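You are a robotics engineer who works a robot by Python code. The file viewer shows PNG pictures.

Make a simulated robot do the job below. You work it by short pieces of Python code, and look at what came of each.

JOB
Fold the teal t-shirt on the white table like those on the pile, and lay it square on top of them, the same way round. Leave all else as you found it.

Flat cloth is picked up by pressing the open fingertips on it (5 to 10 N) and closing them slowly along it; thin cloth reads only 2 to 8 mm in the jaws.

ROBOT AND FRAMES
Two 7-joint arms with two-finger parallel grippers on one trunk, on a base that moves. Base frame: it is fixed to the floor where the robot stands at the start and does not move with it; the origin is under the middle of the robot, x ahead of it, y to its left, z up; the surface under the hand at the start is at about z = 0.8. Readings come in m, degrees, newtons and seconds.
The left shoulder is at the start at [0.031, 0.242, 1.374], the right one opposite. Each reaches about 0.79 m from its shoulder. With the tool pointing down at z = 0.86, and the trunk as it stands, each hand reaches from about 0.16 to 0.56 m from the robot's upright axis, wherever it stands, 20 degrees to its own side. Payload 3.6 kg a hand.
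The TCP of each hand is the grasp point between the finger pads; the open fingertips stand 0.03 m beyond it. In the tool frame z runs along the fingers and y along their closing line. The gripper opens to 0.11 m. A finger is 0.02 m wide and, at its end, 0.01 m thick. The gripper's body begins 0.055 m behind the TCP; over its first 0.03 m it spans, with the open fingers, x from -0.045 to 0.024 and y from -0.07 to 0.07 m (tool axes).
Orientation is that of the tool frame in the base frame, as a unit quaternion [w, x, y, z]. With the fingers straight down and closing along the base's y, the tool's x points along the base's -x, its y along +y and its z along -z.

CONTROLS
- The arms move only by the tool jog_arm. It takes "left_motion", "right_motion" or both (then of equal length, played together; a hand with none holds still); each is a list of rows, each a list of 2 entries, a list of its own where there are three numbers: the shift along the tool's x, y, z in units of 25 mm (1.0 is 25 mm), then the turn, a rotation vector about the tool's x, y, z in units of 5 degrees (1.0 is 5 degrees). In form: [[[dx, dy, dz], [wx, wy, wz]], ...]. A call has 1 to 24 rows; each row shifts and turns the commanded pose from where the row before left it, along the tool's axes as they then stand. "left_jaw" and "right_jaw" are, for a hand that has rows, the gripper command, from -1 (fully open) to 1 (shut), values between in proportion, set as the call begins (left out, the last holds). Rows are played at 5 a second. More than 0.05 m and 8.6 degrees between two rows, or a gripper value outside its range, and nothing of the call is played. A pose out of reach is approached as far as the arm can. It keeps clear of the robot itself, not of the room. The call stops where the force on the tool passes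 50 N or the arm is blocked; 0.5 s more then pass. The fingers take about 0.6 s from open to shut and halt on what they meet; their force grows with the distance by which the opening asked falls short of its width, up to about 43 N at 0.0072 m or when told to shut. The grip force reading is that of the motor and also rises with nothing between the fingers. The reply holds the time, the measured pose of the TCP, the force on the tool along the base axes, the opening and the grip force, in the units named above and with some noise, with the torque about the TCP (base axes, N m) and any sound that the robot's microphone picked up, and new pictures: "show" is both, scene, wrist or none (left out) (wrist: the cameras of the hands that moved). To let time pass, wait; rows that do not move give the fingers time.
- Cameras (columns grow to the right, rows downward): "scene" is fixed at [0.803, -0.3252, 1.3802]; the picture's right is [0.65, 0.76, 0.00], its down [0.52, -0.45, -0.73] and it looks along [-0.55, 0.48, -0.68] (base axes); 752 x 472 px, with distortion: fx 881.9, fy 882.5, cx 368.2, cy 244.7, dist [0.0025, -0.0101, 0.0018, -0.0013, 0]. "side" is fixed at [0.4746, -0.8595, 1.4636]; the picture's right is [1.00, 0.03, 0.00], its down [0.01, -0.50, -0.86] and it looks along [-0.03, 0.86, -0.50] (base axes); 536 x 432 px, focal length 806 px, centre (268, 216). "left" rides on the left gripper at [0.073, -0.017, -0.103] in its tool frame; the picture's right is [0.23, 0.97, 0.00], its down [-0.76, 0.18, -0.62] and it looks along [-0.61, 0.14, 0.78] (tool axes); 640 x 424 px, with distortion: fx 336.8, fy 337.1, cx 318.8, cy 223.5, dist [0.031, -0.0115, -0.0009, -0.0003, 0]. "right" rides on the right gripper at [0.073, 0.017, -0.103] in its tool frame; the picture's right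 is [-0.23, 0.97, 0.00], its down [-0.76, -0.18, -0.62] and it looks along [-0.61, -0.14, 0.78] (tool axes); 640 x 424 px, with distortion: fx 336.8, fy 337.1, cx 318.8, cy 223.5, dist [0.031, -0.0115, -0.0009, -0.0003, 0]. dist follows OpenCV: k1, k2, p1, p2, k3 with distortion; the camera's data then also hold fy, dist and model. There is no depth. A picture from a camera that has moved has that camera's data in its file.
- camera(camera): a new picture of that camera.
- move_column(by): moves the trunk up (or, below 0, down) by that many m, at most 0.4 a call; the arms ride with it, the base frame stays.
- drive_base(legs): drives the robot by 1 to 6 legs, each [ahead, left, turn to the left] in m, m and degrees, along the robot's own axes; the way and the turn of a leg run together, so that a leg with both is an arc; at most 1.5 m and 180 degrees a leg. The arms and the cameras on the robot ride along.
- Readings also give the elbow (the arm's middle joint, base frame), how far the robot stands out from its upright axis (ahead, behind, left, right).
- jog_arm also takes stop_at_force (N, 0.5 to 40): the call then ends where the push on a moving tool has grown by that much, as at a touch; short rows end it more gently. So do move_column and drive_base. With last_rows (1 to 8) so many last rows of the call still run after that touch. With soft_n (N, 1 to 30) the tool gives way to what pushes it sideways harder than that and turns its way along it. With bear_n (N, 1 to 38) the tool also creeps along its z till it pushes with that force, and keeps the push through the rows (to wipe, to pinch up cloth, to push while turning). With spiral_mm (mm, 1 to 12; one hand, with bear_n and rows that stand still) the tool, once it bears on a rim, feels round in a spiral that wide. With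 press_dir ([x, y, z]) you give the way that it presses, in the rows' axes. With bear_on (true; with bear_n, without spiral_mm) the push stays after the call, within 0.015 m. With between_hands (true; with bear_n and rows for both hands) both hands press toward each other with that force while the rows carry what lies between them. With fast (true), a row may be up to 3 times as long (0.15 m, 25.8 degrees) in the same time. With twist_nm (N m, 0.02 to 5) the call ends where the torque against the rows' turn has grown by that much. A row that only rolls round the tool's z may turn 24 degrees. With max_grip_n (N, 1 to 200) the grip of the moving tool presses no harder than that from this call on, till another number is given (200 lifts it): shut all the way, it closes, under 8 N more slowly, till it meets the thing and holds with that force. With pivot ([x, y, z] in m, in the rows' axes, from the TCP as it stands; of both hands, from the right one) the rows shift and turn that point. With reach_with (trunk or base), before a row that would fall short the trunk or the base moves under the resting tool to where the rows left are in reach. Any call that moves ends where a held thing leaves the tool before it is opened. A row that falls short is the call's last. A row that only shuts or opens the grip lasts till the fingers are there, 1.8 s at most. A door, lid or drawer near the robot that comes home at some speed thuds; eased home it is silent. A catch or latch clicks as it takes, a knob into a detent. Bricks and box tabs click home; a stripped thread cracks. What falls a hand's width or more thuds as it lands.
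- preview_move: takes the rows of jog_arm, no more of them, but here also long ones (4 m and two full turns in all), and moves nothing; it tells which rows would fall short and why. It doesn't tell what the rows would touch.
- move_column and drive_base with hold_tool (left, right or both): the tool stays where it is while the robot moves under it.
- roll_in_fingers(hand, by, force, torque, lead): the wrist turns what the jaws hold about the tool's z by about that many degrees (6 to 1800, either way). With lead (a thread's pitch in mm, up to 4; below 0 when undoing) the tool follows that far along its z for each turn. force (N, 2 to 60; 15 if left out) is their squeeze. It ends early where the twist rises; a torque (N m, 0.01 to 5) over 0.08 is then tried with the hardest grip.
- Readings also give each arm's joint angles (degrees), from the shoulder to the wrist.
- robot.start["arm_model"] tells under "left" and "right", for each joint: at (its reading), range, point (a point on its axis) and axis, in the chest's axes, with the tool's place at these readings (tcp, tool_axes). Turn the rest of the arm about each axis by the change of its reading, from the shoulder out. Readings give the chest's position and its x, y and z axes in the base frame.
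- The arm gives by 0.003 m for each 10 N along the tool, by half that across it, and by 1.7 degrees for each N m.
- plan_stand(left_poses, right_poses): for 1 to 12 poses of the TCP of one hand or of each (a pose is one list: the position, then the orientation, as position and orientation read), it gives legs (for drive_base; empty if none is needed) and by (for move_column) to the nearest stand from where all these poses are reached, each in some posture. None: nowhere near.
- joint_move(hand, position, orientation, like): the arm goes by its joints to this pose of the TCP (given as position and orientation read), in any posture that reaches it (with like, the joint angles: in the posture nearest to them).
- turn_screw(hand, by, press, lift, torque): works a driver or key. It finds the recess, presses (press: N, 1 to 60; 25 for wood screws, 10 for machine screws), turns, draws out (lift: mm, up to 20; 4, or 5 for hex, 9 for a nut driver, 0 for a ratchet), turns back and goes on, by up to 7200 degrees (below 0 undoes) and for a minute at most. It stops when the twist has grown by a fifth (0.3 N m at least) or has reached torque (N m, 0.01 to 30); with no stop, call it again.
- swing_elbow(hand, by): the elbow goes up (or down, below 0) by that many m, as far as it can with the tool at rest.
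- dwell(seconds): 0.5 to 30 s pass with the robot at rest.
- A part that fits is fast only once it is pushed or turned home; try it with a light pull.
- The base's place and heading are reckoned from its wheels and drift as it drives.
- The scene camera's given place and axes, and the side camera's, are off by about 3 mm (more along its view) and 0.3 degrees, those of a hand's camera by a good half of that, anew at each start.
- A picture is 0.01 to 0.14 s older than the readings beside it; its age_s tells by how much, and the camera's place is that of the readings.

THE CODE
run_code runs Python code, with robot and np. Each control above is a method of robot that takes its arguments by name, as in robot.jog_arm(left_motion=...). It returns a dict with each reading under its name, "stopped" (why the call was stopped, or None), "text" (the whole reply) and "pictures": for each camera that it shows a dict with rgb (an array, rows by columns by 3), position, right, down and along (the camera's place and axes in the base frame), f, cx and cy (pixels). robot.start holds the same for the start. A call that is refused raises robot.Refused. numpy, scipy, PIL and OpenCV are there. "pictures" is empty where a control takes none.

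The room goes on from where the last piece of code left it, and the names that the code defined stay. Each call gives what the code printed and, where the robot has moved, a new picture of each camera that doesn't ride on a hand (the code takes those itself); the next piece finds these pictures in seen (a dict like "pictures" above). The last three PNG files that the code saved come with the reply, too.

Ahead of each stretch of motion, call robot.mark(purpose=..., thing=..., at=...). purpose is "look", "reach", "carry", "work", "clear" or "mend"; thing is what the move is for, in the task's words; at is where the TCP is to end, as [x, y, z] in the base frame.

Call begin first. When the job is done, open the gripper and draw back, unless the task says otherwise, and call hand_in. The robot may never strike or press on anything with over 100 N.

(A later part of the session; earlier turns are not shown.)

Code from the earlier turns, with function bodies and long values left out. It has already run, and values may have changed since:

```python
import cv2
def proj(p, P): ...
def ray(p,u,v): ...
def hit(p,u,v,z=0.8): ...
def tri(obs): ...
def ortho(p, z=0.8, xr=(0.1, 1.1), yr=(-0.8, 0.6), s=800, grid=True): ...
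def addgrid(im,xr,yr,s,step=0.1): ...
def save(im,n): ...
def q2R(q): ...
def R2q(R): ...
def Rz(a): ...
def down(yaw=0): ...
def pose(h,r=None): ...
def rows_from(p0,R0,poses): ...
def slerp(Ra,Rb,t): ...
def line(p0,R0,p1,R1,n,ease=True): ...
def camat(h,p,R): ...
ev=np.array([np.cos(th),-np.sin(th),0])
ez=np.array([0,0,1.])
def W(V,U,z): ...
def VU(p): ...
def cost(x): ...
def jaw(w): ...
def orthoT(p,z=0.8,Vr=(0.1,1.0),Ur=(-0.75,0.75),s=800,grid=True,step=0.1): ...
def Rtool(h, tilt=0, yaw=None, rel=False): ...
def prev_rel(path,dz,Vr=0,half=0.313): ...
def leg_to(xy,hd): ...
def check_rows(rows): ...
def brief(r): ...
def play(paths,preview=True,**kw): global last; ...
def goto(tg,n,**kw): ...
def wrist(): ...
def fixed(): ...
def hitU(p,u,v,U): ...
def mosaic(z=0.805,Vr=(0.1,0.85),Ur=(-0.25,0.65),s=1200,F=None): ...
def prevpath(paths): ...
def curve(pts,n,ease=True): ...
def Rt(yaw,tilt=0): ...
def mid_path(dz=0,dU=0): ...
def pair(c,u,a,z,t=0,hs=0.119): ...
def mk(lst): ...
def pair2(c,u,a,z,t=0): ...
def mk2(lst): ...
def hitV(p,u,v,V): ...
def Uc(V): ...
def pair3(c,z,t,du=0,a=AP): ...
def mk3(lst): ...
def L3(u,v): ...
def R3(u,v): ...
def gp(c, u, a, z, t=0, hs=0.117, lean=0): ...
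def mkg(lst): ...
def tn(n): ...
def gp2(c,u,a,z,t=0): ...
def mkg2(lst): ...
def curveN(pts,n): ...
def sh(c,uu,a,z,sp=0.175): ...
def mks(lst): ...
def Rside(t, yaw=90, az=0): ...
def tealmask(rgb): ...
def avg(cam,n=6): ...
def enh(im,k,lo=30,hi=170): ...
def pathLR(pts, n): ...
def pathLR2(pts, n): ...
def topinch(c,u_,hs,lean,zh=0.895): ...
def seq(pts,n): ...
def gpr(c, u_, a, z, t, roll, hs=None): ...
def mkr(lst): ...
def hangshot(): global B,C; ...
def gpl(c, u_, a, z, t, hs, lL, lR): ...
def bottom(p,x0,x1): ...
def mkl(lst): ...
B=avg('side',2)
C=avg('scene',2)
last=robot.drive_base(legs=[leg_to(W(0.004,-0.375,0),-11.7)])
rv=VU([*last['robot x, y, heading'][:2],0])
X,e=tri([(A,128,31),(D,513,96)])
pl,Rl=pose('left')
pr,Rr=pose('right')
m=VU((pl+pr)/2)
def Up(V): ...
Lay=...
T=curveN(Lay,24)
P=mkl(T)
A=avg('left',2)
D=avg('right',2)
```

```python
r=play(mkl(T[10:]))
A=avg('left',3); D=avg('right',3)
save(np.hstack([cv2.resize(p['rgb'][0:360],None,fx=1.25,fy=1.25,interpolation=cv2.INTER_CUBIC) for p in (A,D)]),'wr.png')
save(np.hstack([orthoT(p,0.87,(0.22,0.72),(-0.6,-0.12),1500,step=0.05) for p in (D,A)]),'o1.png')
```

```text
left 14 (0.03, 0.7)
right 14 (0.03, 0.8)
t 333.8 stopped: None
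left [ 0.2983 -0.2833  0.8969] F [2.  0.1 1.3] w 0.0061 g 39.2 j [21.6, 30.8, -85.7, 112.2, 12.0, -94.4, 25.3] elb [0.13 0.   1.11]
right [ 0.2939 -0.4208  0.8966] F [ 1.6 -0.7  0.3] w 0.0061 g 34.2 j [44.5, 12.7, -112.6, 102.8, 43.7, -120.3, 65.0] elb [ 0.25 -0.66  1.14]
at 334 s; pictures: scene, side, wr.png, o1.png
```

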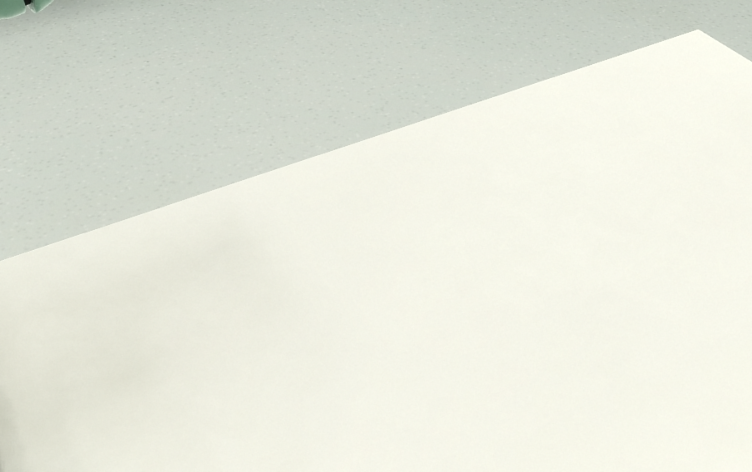

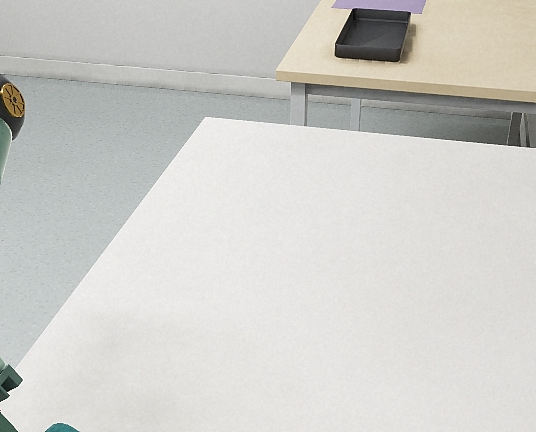

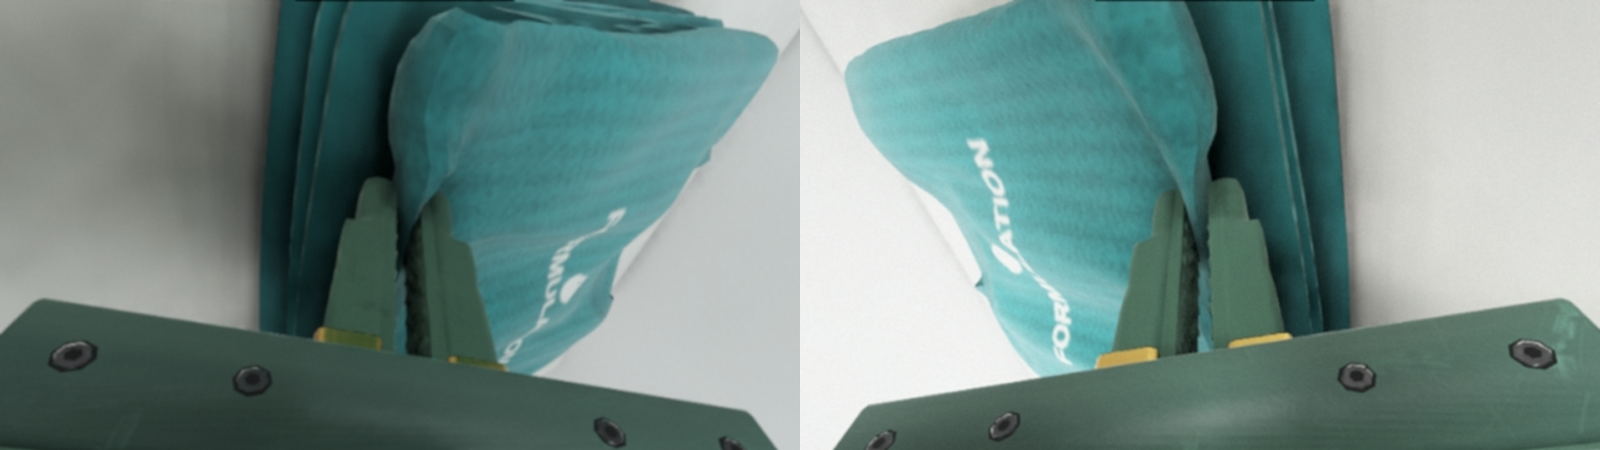

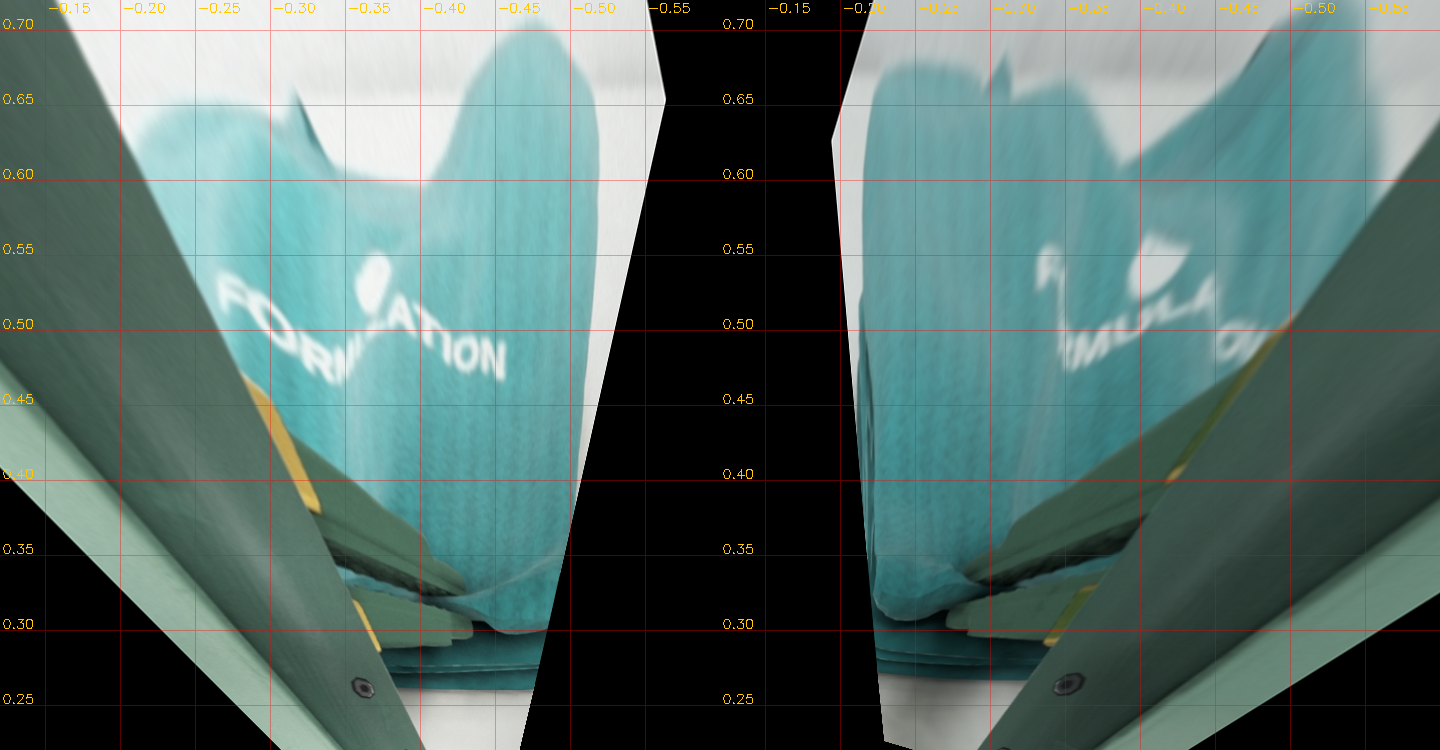

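```python
save(cv2.resize(A['rgb'][0:310,330:640],None,fx=3.5,fy=3.5,interpolation=cv2.INTER_CUBIC),'a.png')
save(cv2.resize(D['rgb'][0:310,0:310],None,fx=3.5,fy=3.5,interpolation=cv2.INTER_CUBIC),'b.png')
for nm,(a_,b_) in {'logo':((456.8,231.2),(168,207)),'left collar tip':((568.8,118.4),(140,226.4)),'F':((494.4,171),(209.6,285.6))}.items():
    X,e=tri([(A,*a_),(D,*b_)]); print(nm,np.round(VU(X),3),e)
```

```text
logo [ 0.495 -0.38   0.883] [array([-2.9, -1.5]), array([-3.3,  1.5])]
left collar tip [ 0.701 -0.305  0.86 ] [array([-2. , -0.7]), array([-1.6,  0.8])]
F [ 0.472 -0.307  0.89 ] [array([-3. , -1.3]), array([-2.3,  1.3])]
at 334 s; pictures: a.png, b.png
```

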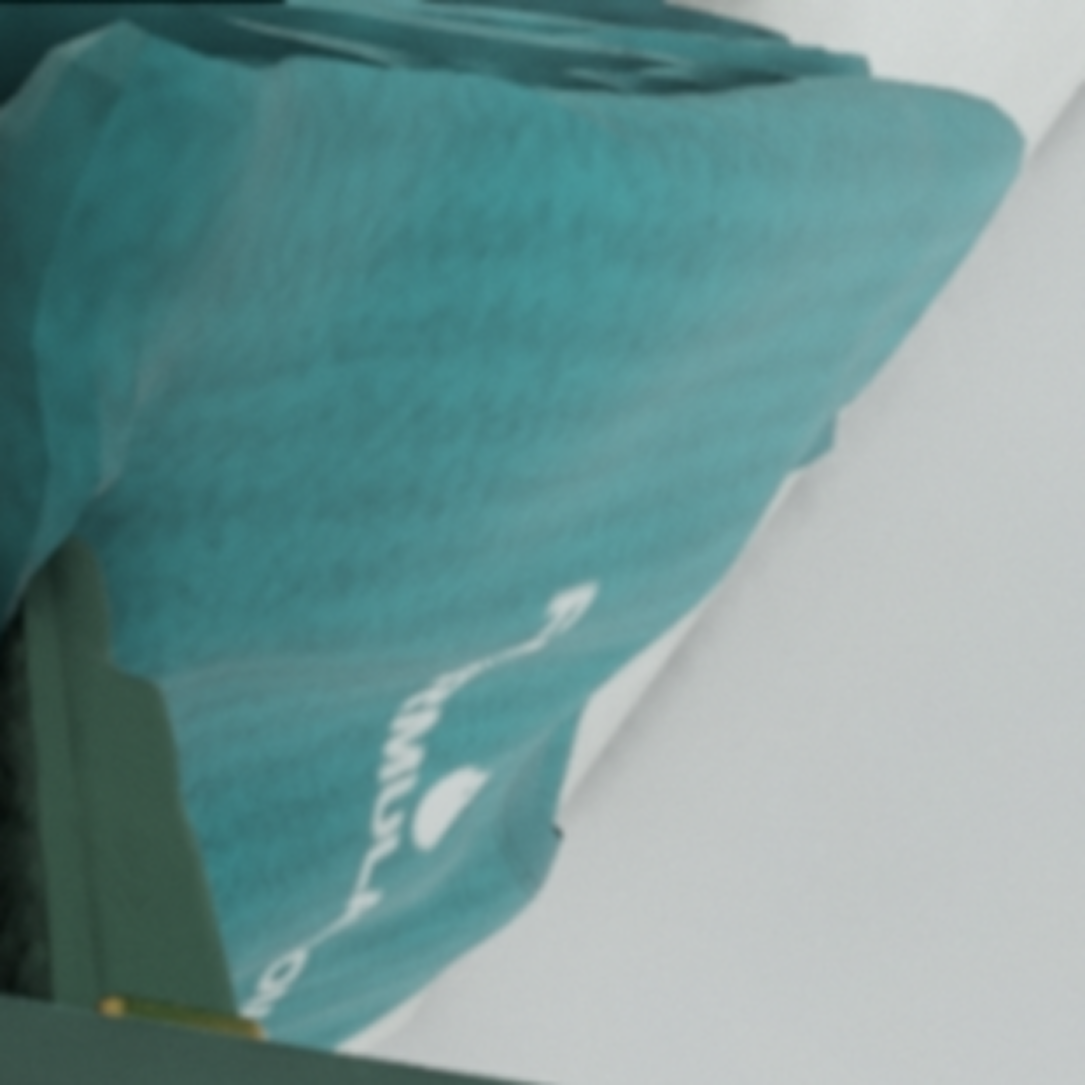

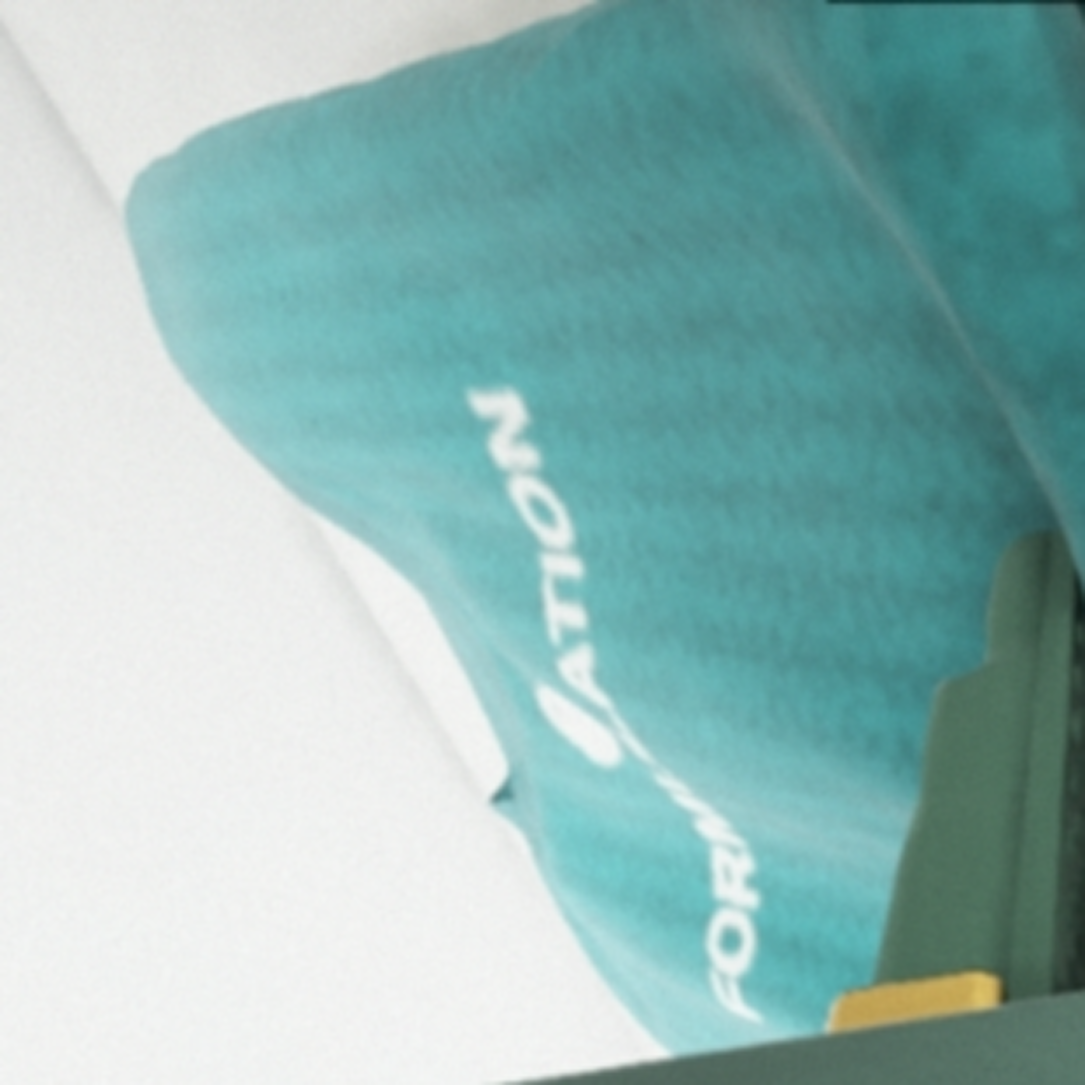

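```python
robot.mark(purpose="clear",thing="teal t-shirt on the pile",at=W(0.44,-0.26,1.15).tolist())
P={}
for h,du in (('left',1),('right',-1)):
    p0,R0=pose(h); zt=R0.apply([0,0,1]); v0=VU(p0)
    out=[(p0,R0)]*3+[(p0-zt*s+np.array([0,0,0.002]),R0) for s in (0.008,0.022,0.04)]
    v1=VU(out[-1][0]); Ue=-0.361+du*0.10
    cv=curve([v1,(v1[0]+0.01,v1[1]+du*0.008,0.98),(0.36,Ue-du*0.008,1.085),(0.45,Ue,1.15)],14)
    out+=[(W(*cv[i]),slerp(R0,Rtool(h,0),t)) for i,t in enumerate(tn(14))]
    P[h]=out
print(prevpath(P)[:300])
r=play(P,left_jaw=jaw(0.026),right_jaw=jaw(0.026))
if r:
    A=avg('left',4); D=avg('right',4)
    save(np.hstack([cv2.resize(p['rgb'][0:330],None,fx=1.25,fy=1.25,interpolation=cv2.INTER_CUBIC) for p in (A,D)]),'wr.png')
    save(np.hstack([orthoT(p,0.875,(0.22,0.72),(-0.6,-0.12),1600,step=0.05) for p in (D,A)]),'o1.png')
```

```text
right hand would fall short: row 6, 7, 8, 9, 10, 11, 12, 13, 14, 15, 16, 17, 18, 19, 20 (row 6: the arm would meet the robot's body; short by 0.018 m and 0.0 degrees; another posture of the arm reaches the last pose; with reach_with the robot looks for a place from which the rows are in reach)
left 20 (0.027, 3.5)
right 20 (0.028, 3.6)
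right hand would fall short: row 6, 7, 8, 9, 10, 11, 12, 13, 14, 15, 16, 17, 18, 19, 20 (row 6: the arm would meet the robot's body; short by 0.018 m and 0.0 degrees; another posture of the arm reaches the last pose; with reach_with the robot looks for a place from which the rows are in reach)
at 334 s; pictures: scene, side
```

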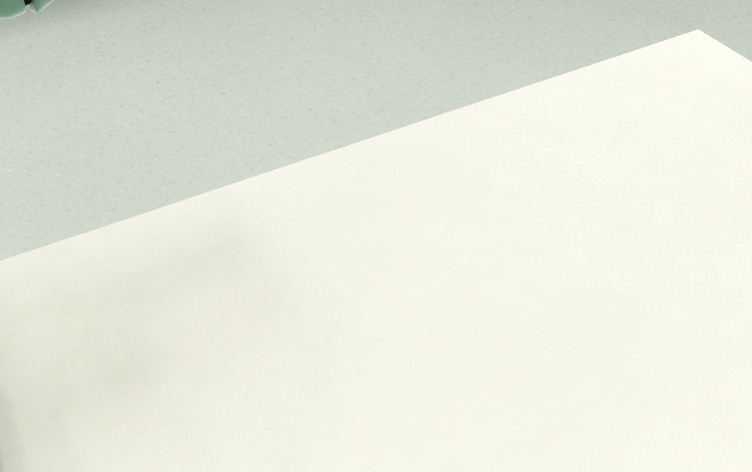

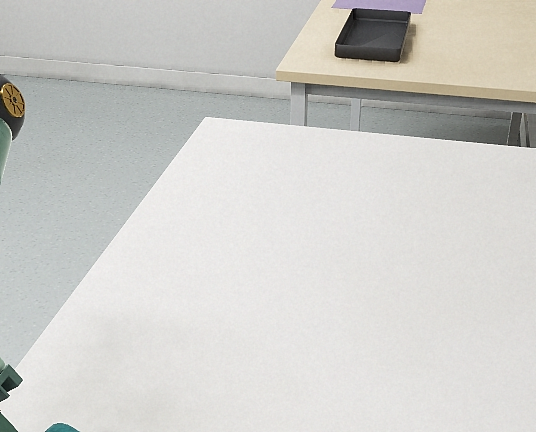

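```python
P={}
for h,du in (('left',1),('right',-1)):
    p0,R0=pose(h); tip=p0+R0.apply([0,0,0.03]); R1=Rtool(h,0)
    out=[(p0,R0)]*3
    for dv,dz,f in [(-0.007,0.009,0.09),(-0.017,0.02,0.22),(-0.027,0.033,0.36),(-0.032,0.053,0.5)]:
        R=slerp(R0,R1,f); out.append((tip+dv*ev+dz*ez-R.apply([0,0,0.03]),R))
    v1=VU(out[-1][0]); Ue=-0.361+du*0.10
    cv=curve([v1,(v1[0]+0.025,v1[1]+du*0.008,1.01),(0.37,Ue-du*0.008,1.095),(0.45,Ue,1.15)],12,ease=False)
    Rm=out[-1][1]
    out+=[(W(*cv[i]),slerp(Rm,R1,min(1,(i+1)/6))) for i in range(12)]
    P[h]=out
r=play(P,left_jaw=jaw(0.026),right_jaw=jaw(0.026))
if r:
    A=avg('left',4); D=avg('right',4)
    save(np.hstack([cv2.resize(p['rgb'][0:330],None,fx=1.25,fy=1.25,interpolation=cv2.INTER_CUBIC) for p in (A,D)]),'wr.png')
    save(np.hstack([orthoT(p,0.875,(0.22,0.72),(-0.6,-0.12),1600,step=0.05) for p in (D,A)]),'o1.png')
```

```text
left 19 (0.023, 5.4)
right 19 (0.023, 5.5)
t 344.0 stopped: None
left [ 0.4511 -0.2605  1.149 ] F [ 0.3 -0.  -0.2] w 0.0261 g 0.1 j [65.2, 24.6, -60.6, 99.1, 123.0, -141.5, 28.7] elb [ 0.3  -0.03  1.25]
right [ 0.4516 -0.4614  1.1493] F [-0.1 -0.1 -0.3] w 0.0261 g 0.1 j [68.9, 22.4, -65.8, 97.5, 121.6, -136.0, 29.5] elb [ 0.32 -0.71  1.27]
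at 344 s; pictures: scene, side, wr.png, o1.png
```

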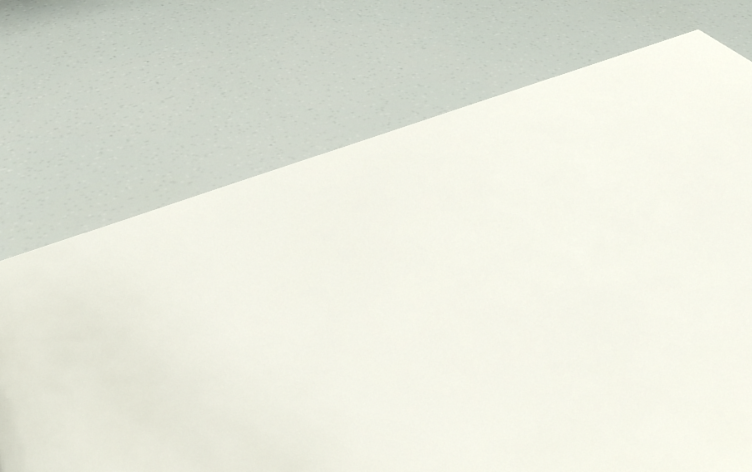

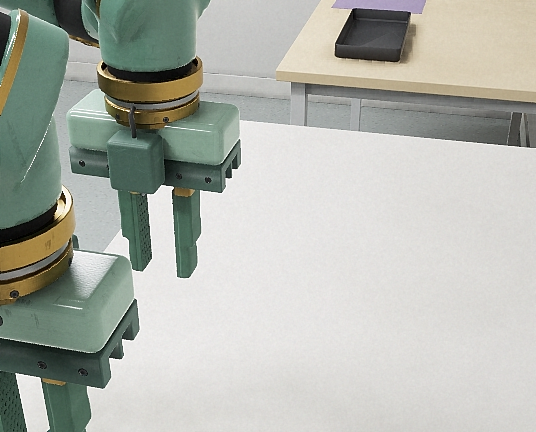

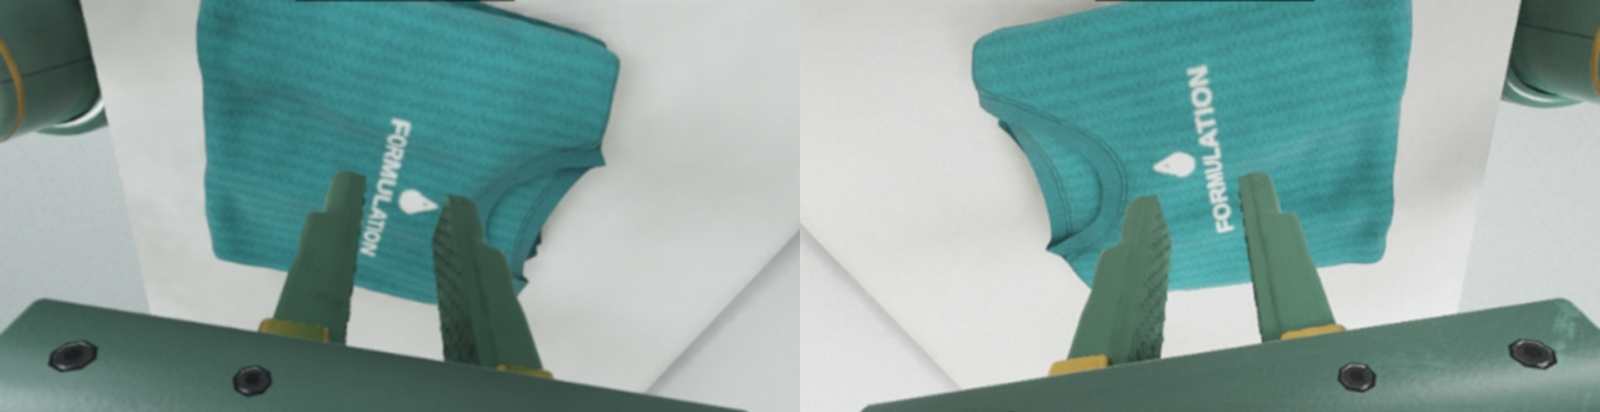

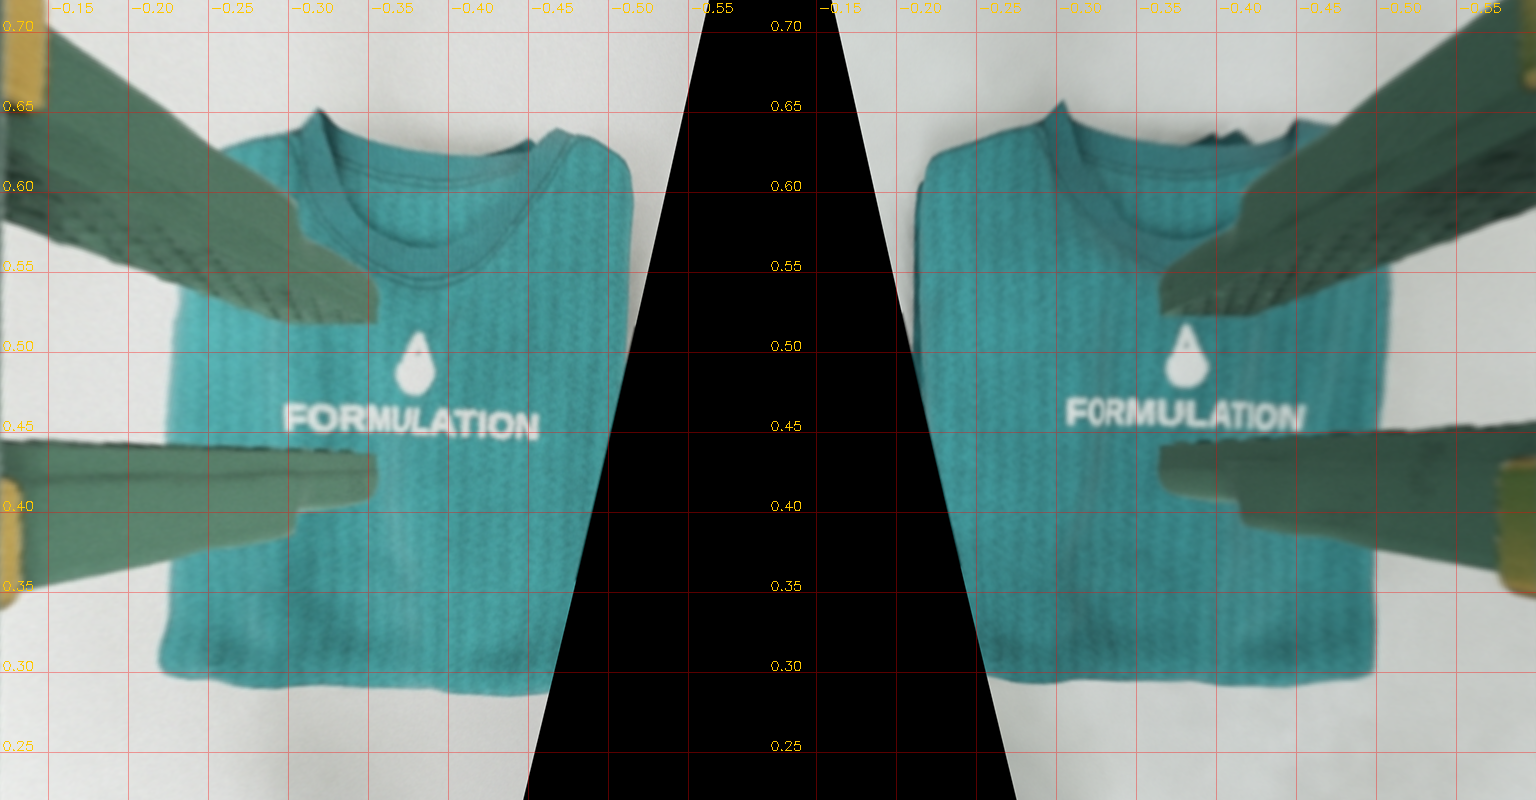

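```python
A=avg('left',8); D=avg('right',8)
Vr=(0.27,0.67); Ur=(-0.54,-0.19); s=1000
def hp(p,z):
    g=orthoT(p,z,Vr,Ur,s,grid=False).astype(np.float32); m=(tealmask(g.astype(np.uint8))>0).astype(np.float32)
    g=g[...,1]; return cv2.GaussianBlur(g,(0,0),1.2)-cv2.GaussianBlur(g,(0,0),4),m
zs=np.arange(0.845,0.93,0.003); S=[]
for z in zs:
    a,ma=hp(A,z); b,mb=hp(D,z)
    best=None
    for sh in (3,4,5):
        b2=np.roll(b,-sh,0); m=cv2.erode(ma*np.roll(mb,-sh,0),np.ones((7,7))); f=lambda x:cv2.blur(x*m,(35,45))
        c=f(a*b2)/np.sqrt(f(a*a)*f(b2*b2)+1e-6); c[cv2.blur(m,(35,45))<0.4]=-1
        best=c if best is None else np.maximum(best,c)
    S.append(best)
S=np.array(S); zi=zs[S.argmax(0)]; sc=S.max(0)
Ug=np.arange(-0.24,-0.5,-0.03); print('     ',np.round(Ug,2))
for V_ in np.arange(0.62,0.3,-0.03):
    i=int((Vr[1]-V_)*s); print(round(V_,2),' '.join(('%.3f'%zi[i,int((Ur[1]-U_)*s)] if sc[i,int((Ur[1]-U_)*s)]>0.45 else '  -  ') for U_ in Ug))
for nm,p in (('left cam',A),('right cam',D)):
    m=tealmask(orthoT(p,0.872,(0.22,0.72),(-0.6,-0.12),1000,grid=False))>0
    for V_ in (0.32,0.36,0.48,0.53,0.59):
        x=np.nonzero(m[int((0.72-V_)*1000)])[0]; print(nm,V_,round(-0.12-x.min()/1000,3),round(-0.12-x.max()/1000,3))
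save(np.hstack([cv2.resize(A['rgb'][0:270,130:530],None,fx=2,fy=2,interpolation=cv2.INTER_CUBIC),cv2.resize(D['rgb'][0:270,110:510],None,fx=2,fy=2,interpolation=cv2.INTER_CUBIC)]),'wr.png')
```

```text
[-0.24 -0.27 -0.3  -0.33 -0.36 -0.39 -0.42 -0.45 -0.48]
0.62   -     -   0.863 0.860 0.869 0.857 0.863   -     -  
0.59   -     -     -   0.869 0.869 0.860   -     -     -  
0.56   -     -     -     -   0.875   -     -     -     -  
0.53 0.851 0.905   -     -     -     -     -     -     -  
0.5 0.881 0.881 0.917 0.848 0.875   -     -   0.875 0.863
0.47   -   0.881 0.884 0.848   -     -   0.914 0.860   -  
0.44   -     -     -     -   0.866   -     -     -     -  
0.41   -     -     -   0.866 0.908 0.881   -     -     -  
0.38   -   0.878   -   0.866 0.929 0.881 0.911 0.869   -  
0.35   -   0.878   -   0.866 0.920 0.848 0.911 0.872   -  
0.32   -     -   0.881 0.923 0.923 0.878 0.878   -     -  
left cam 0.32 -0.251 -0.501
left cam 0.36 -0.242 -0.5
left cam 0.48 -0.215 -0.506
left cam 0.53 -0.212 -0.509
left cam 0.59 -0.213 -0.419
right cam 0.32 -0.221 -0.471
right cam 0.36 -0.226 -0.48
right cam 0.48 -0.225 -0.508
right cam 0.53 -0.232 -0.511
right cam 0.59 -0.302 -0.514
at 344 s; pictures: wr.png
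```

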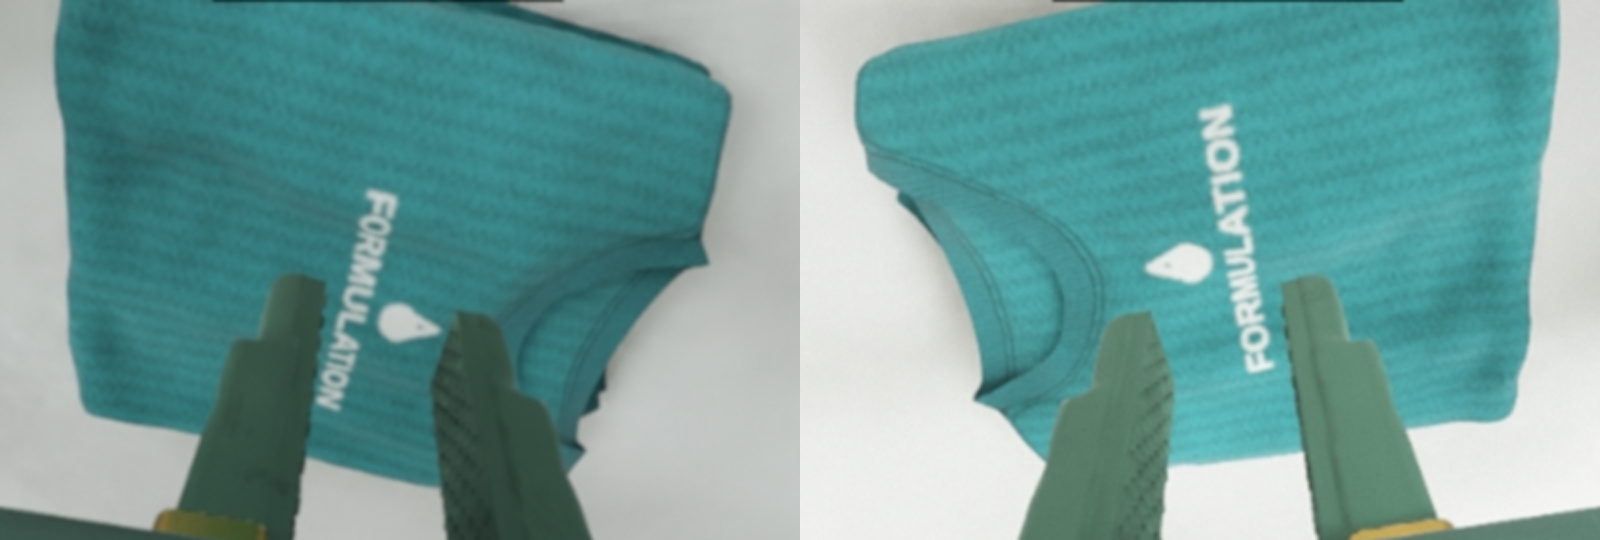

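```python
robot.mark(purpose="clear",thing="teal t-shirt on the pile",at=W(0.39,-0.17,1.15).tolist())
r=goto({'left':(W(0.39,-0.17,1.15),Rtool('left',0)),'right':(W(0.39,-0.555,1.15),Rtool('right',0))},6,left_jaw=-1,right_jaw=-1)
A=avg('left',2); D=avg('right',2)
save(np.hstack([cv2.resize(p['rgb'][0:330],None,fx=1.25,fy=1.25,interpolation=cv2.INTER_CUBIC) for p in (A,D)]),'wr.png')
```

```text
left 6 (0.023, 0.1)
right 6 (0.023, 0.1)
t 346.0 stopped: None
left [ 0.3894 -0.1705  1.1499] F [ 0.  -0.1  0. ] w 0.1099 g 0.2 j [59.4, 44.3, -56.8, 119.3, 127.0, -139.2, 28.3] elb [0.25 0.07 1.26]
right [ 0.3892 -0.5552  1.1495] F [-0.3 -0.3 -0.3] w 0.1099 g 0.0 j [63.8, 42.9, -62.9, 120.0, 124.7, -133.8, 30.2] elb [ 0.27 -0.81  1.27]
at 346 s; pictures: scene, side, wr.png
```

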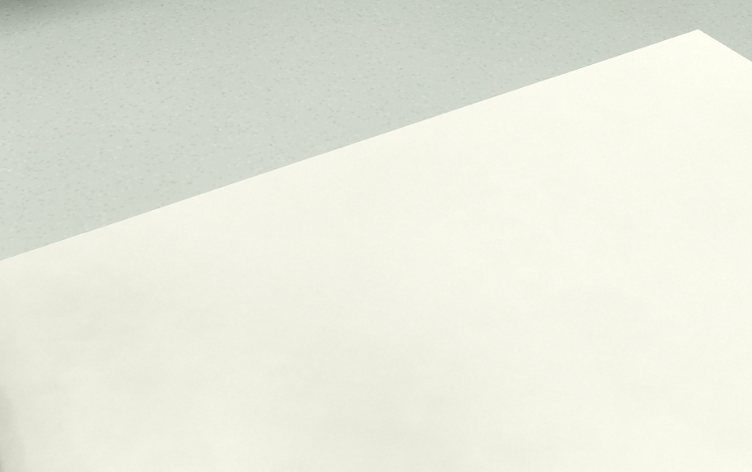

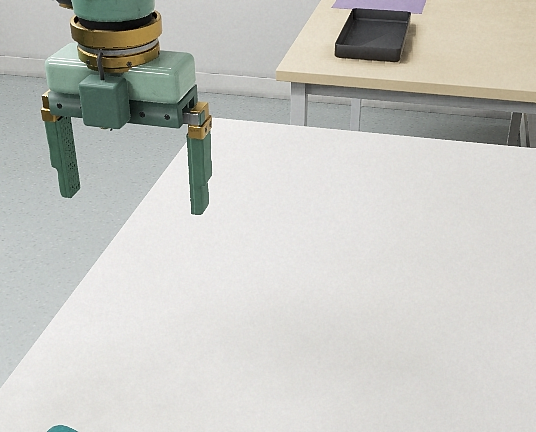

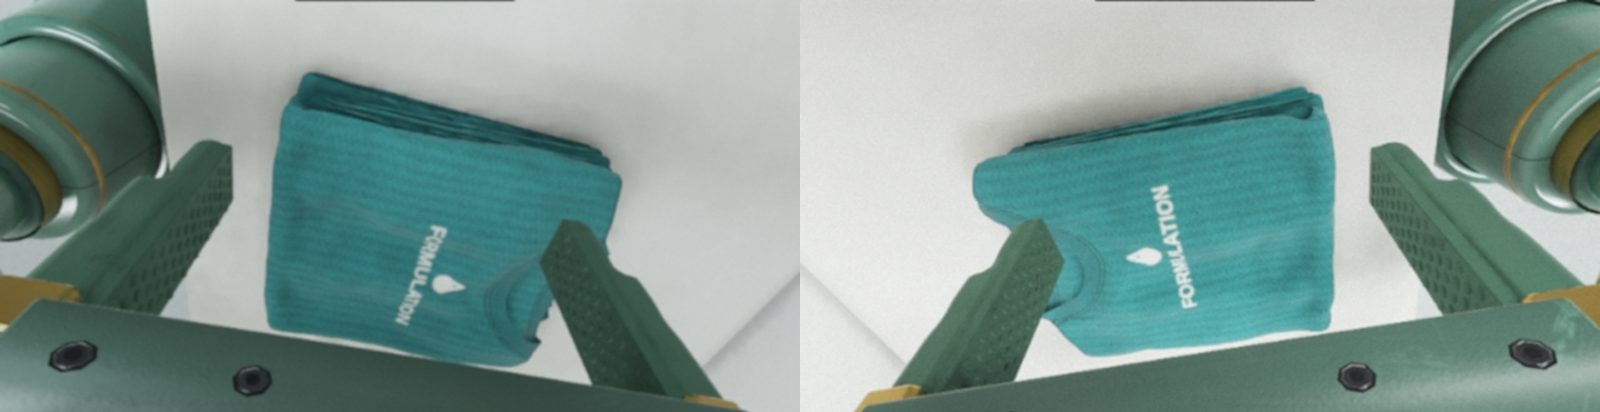

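Request:
hand_in()

```text
Handed in.
```

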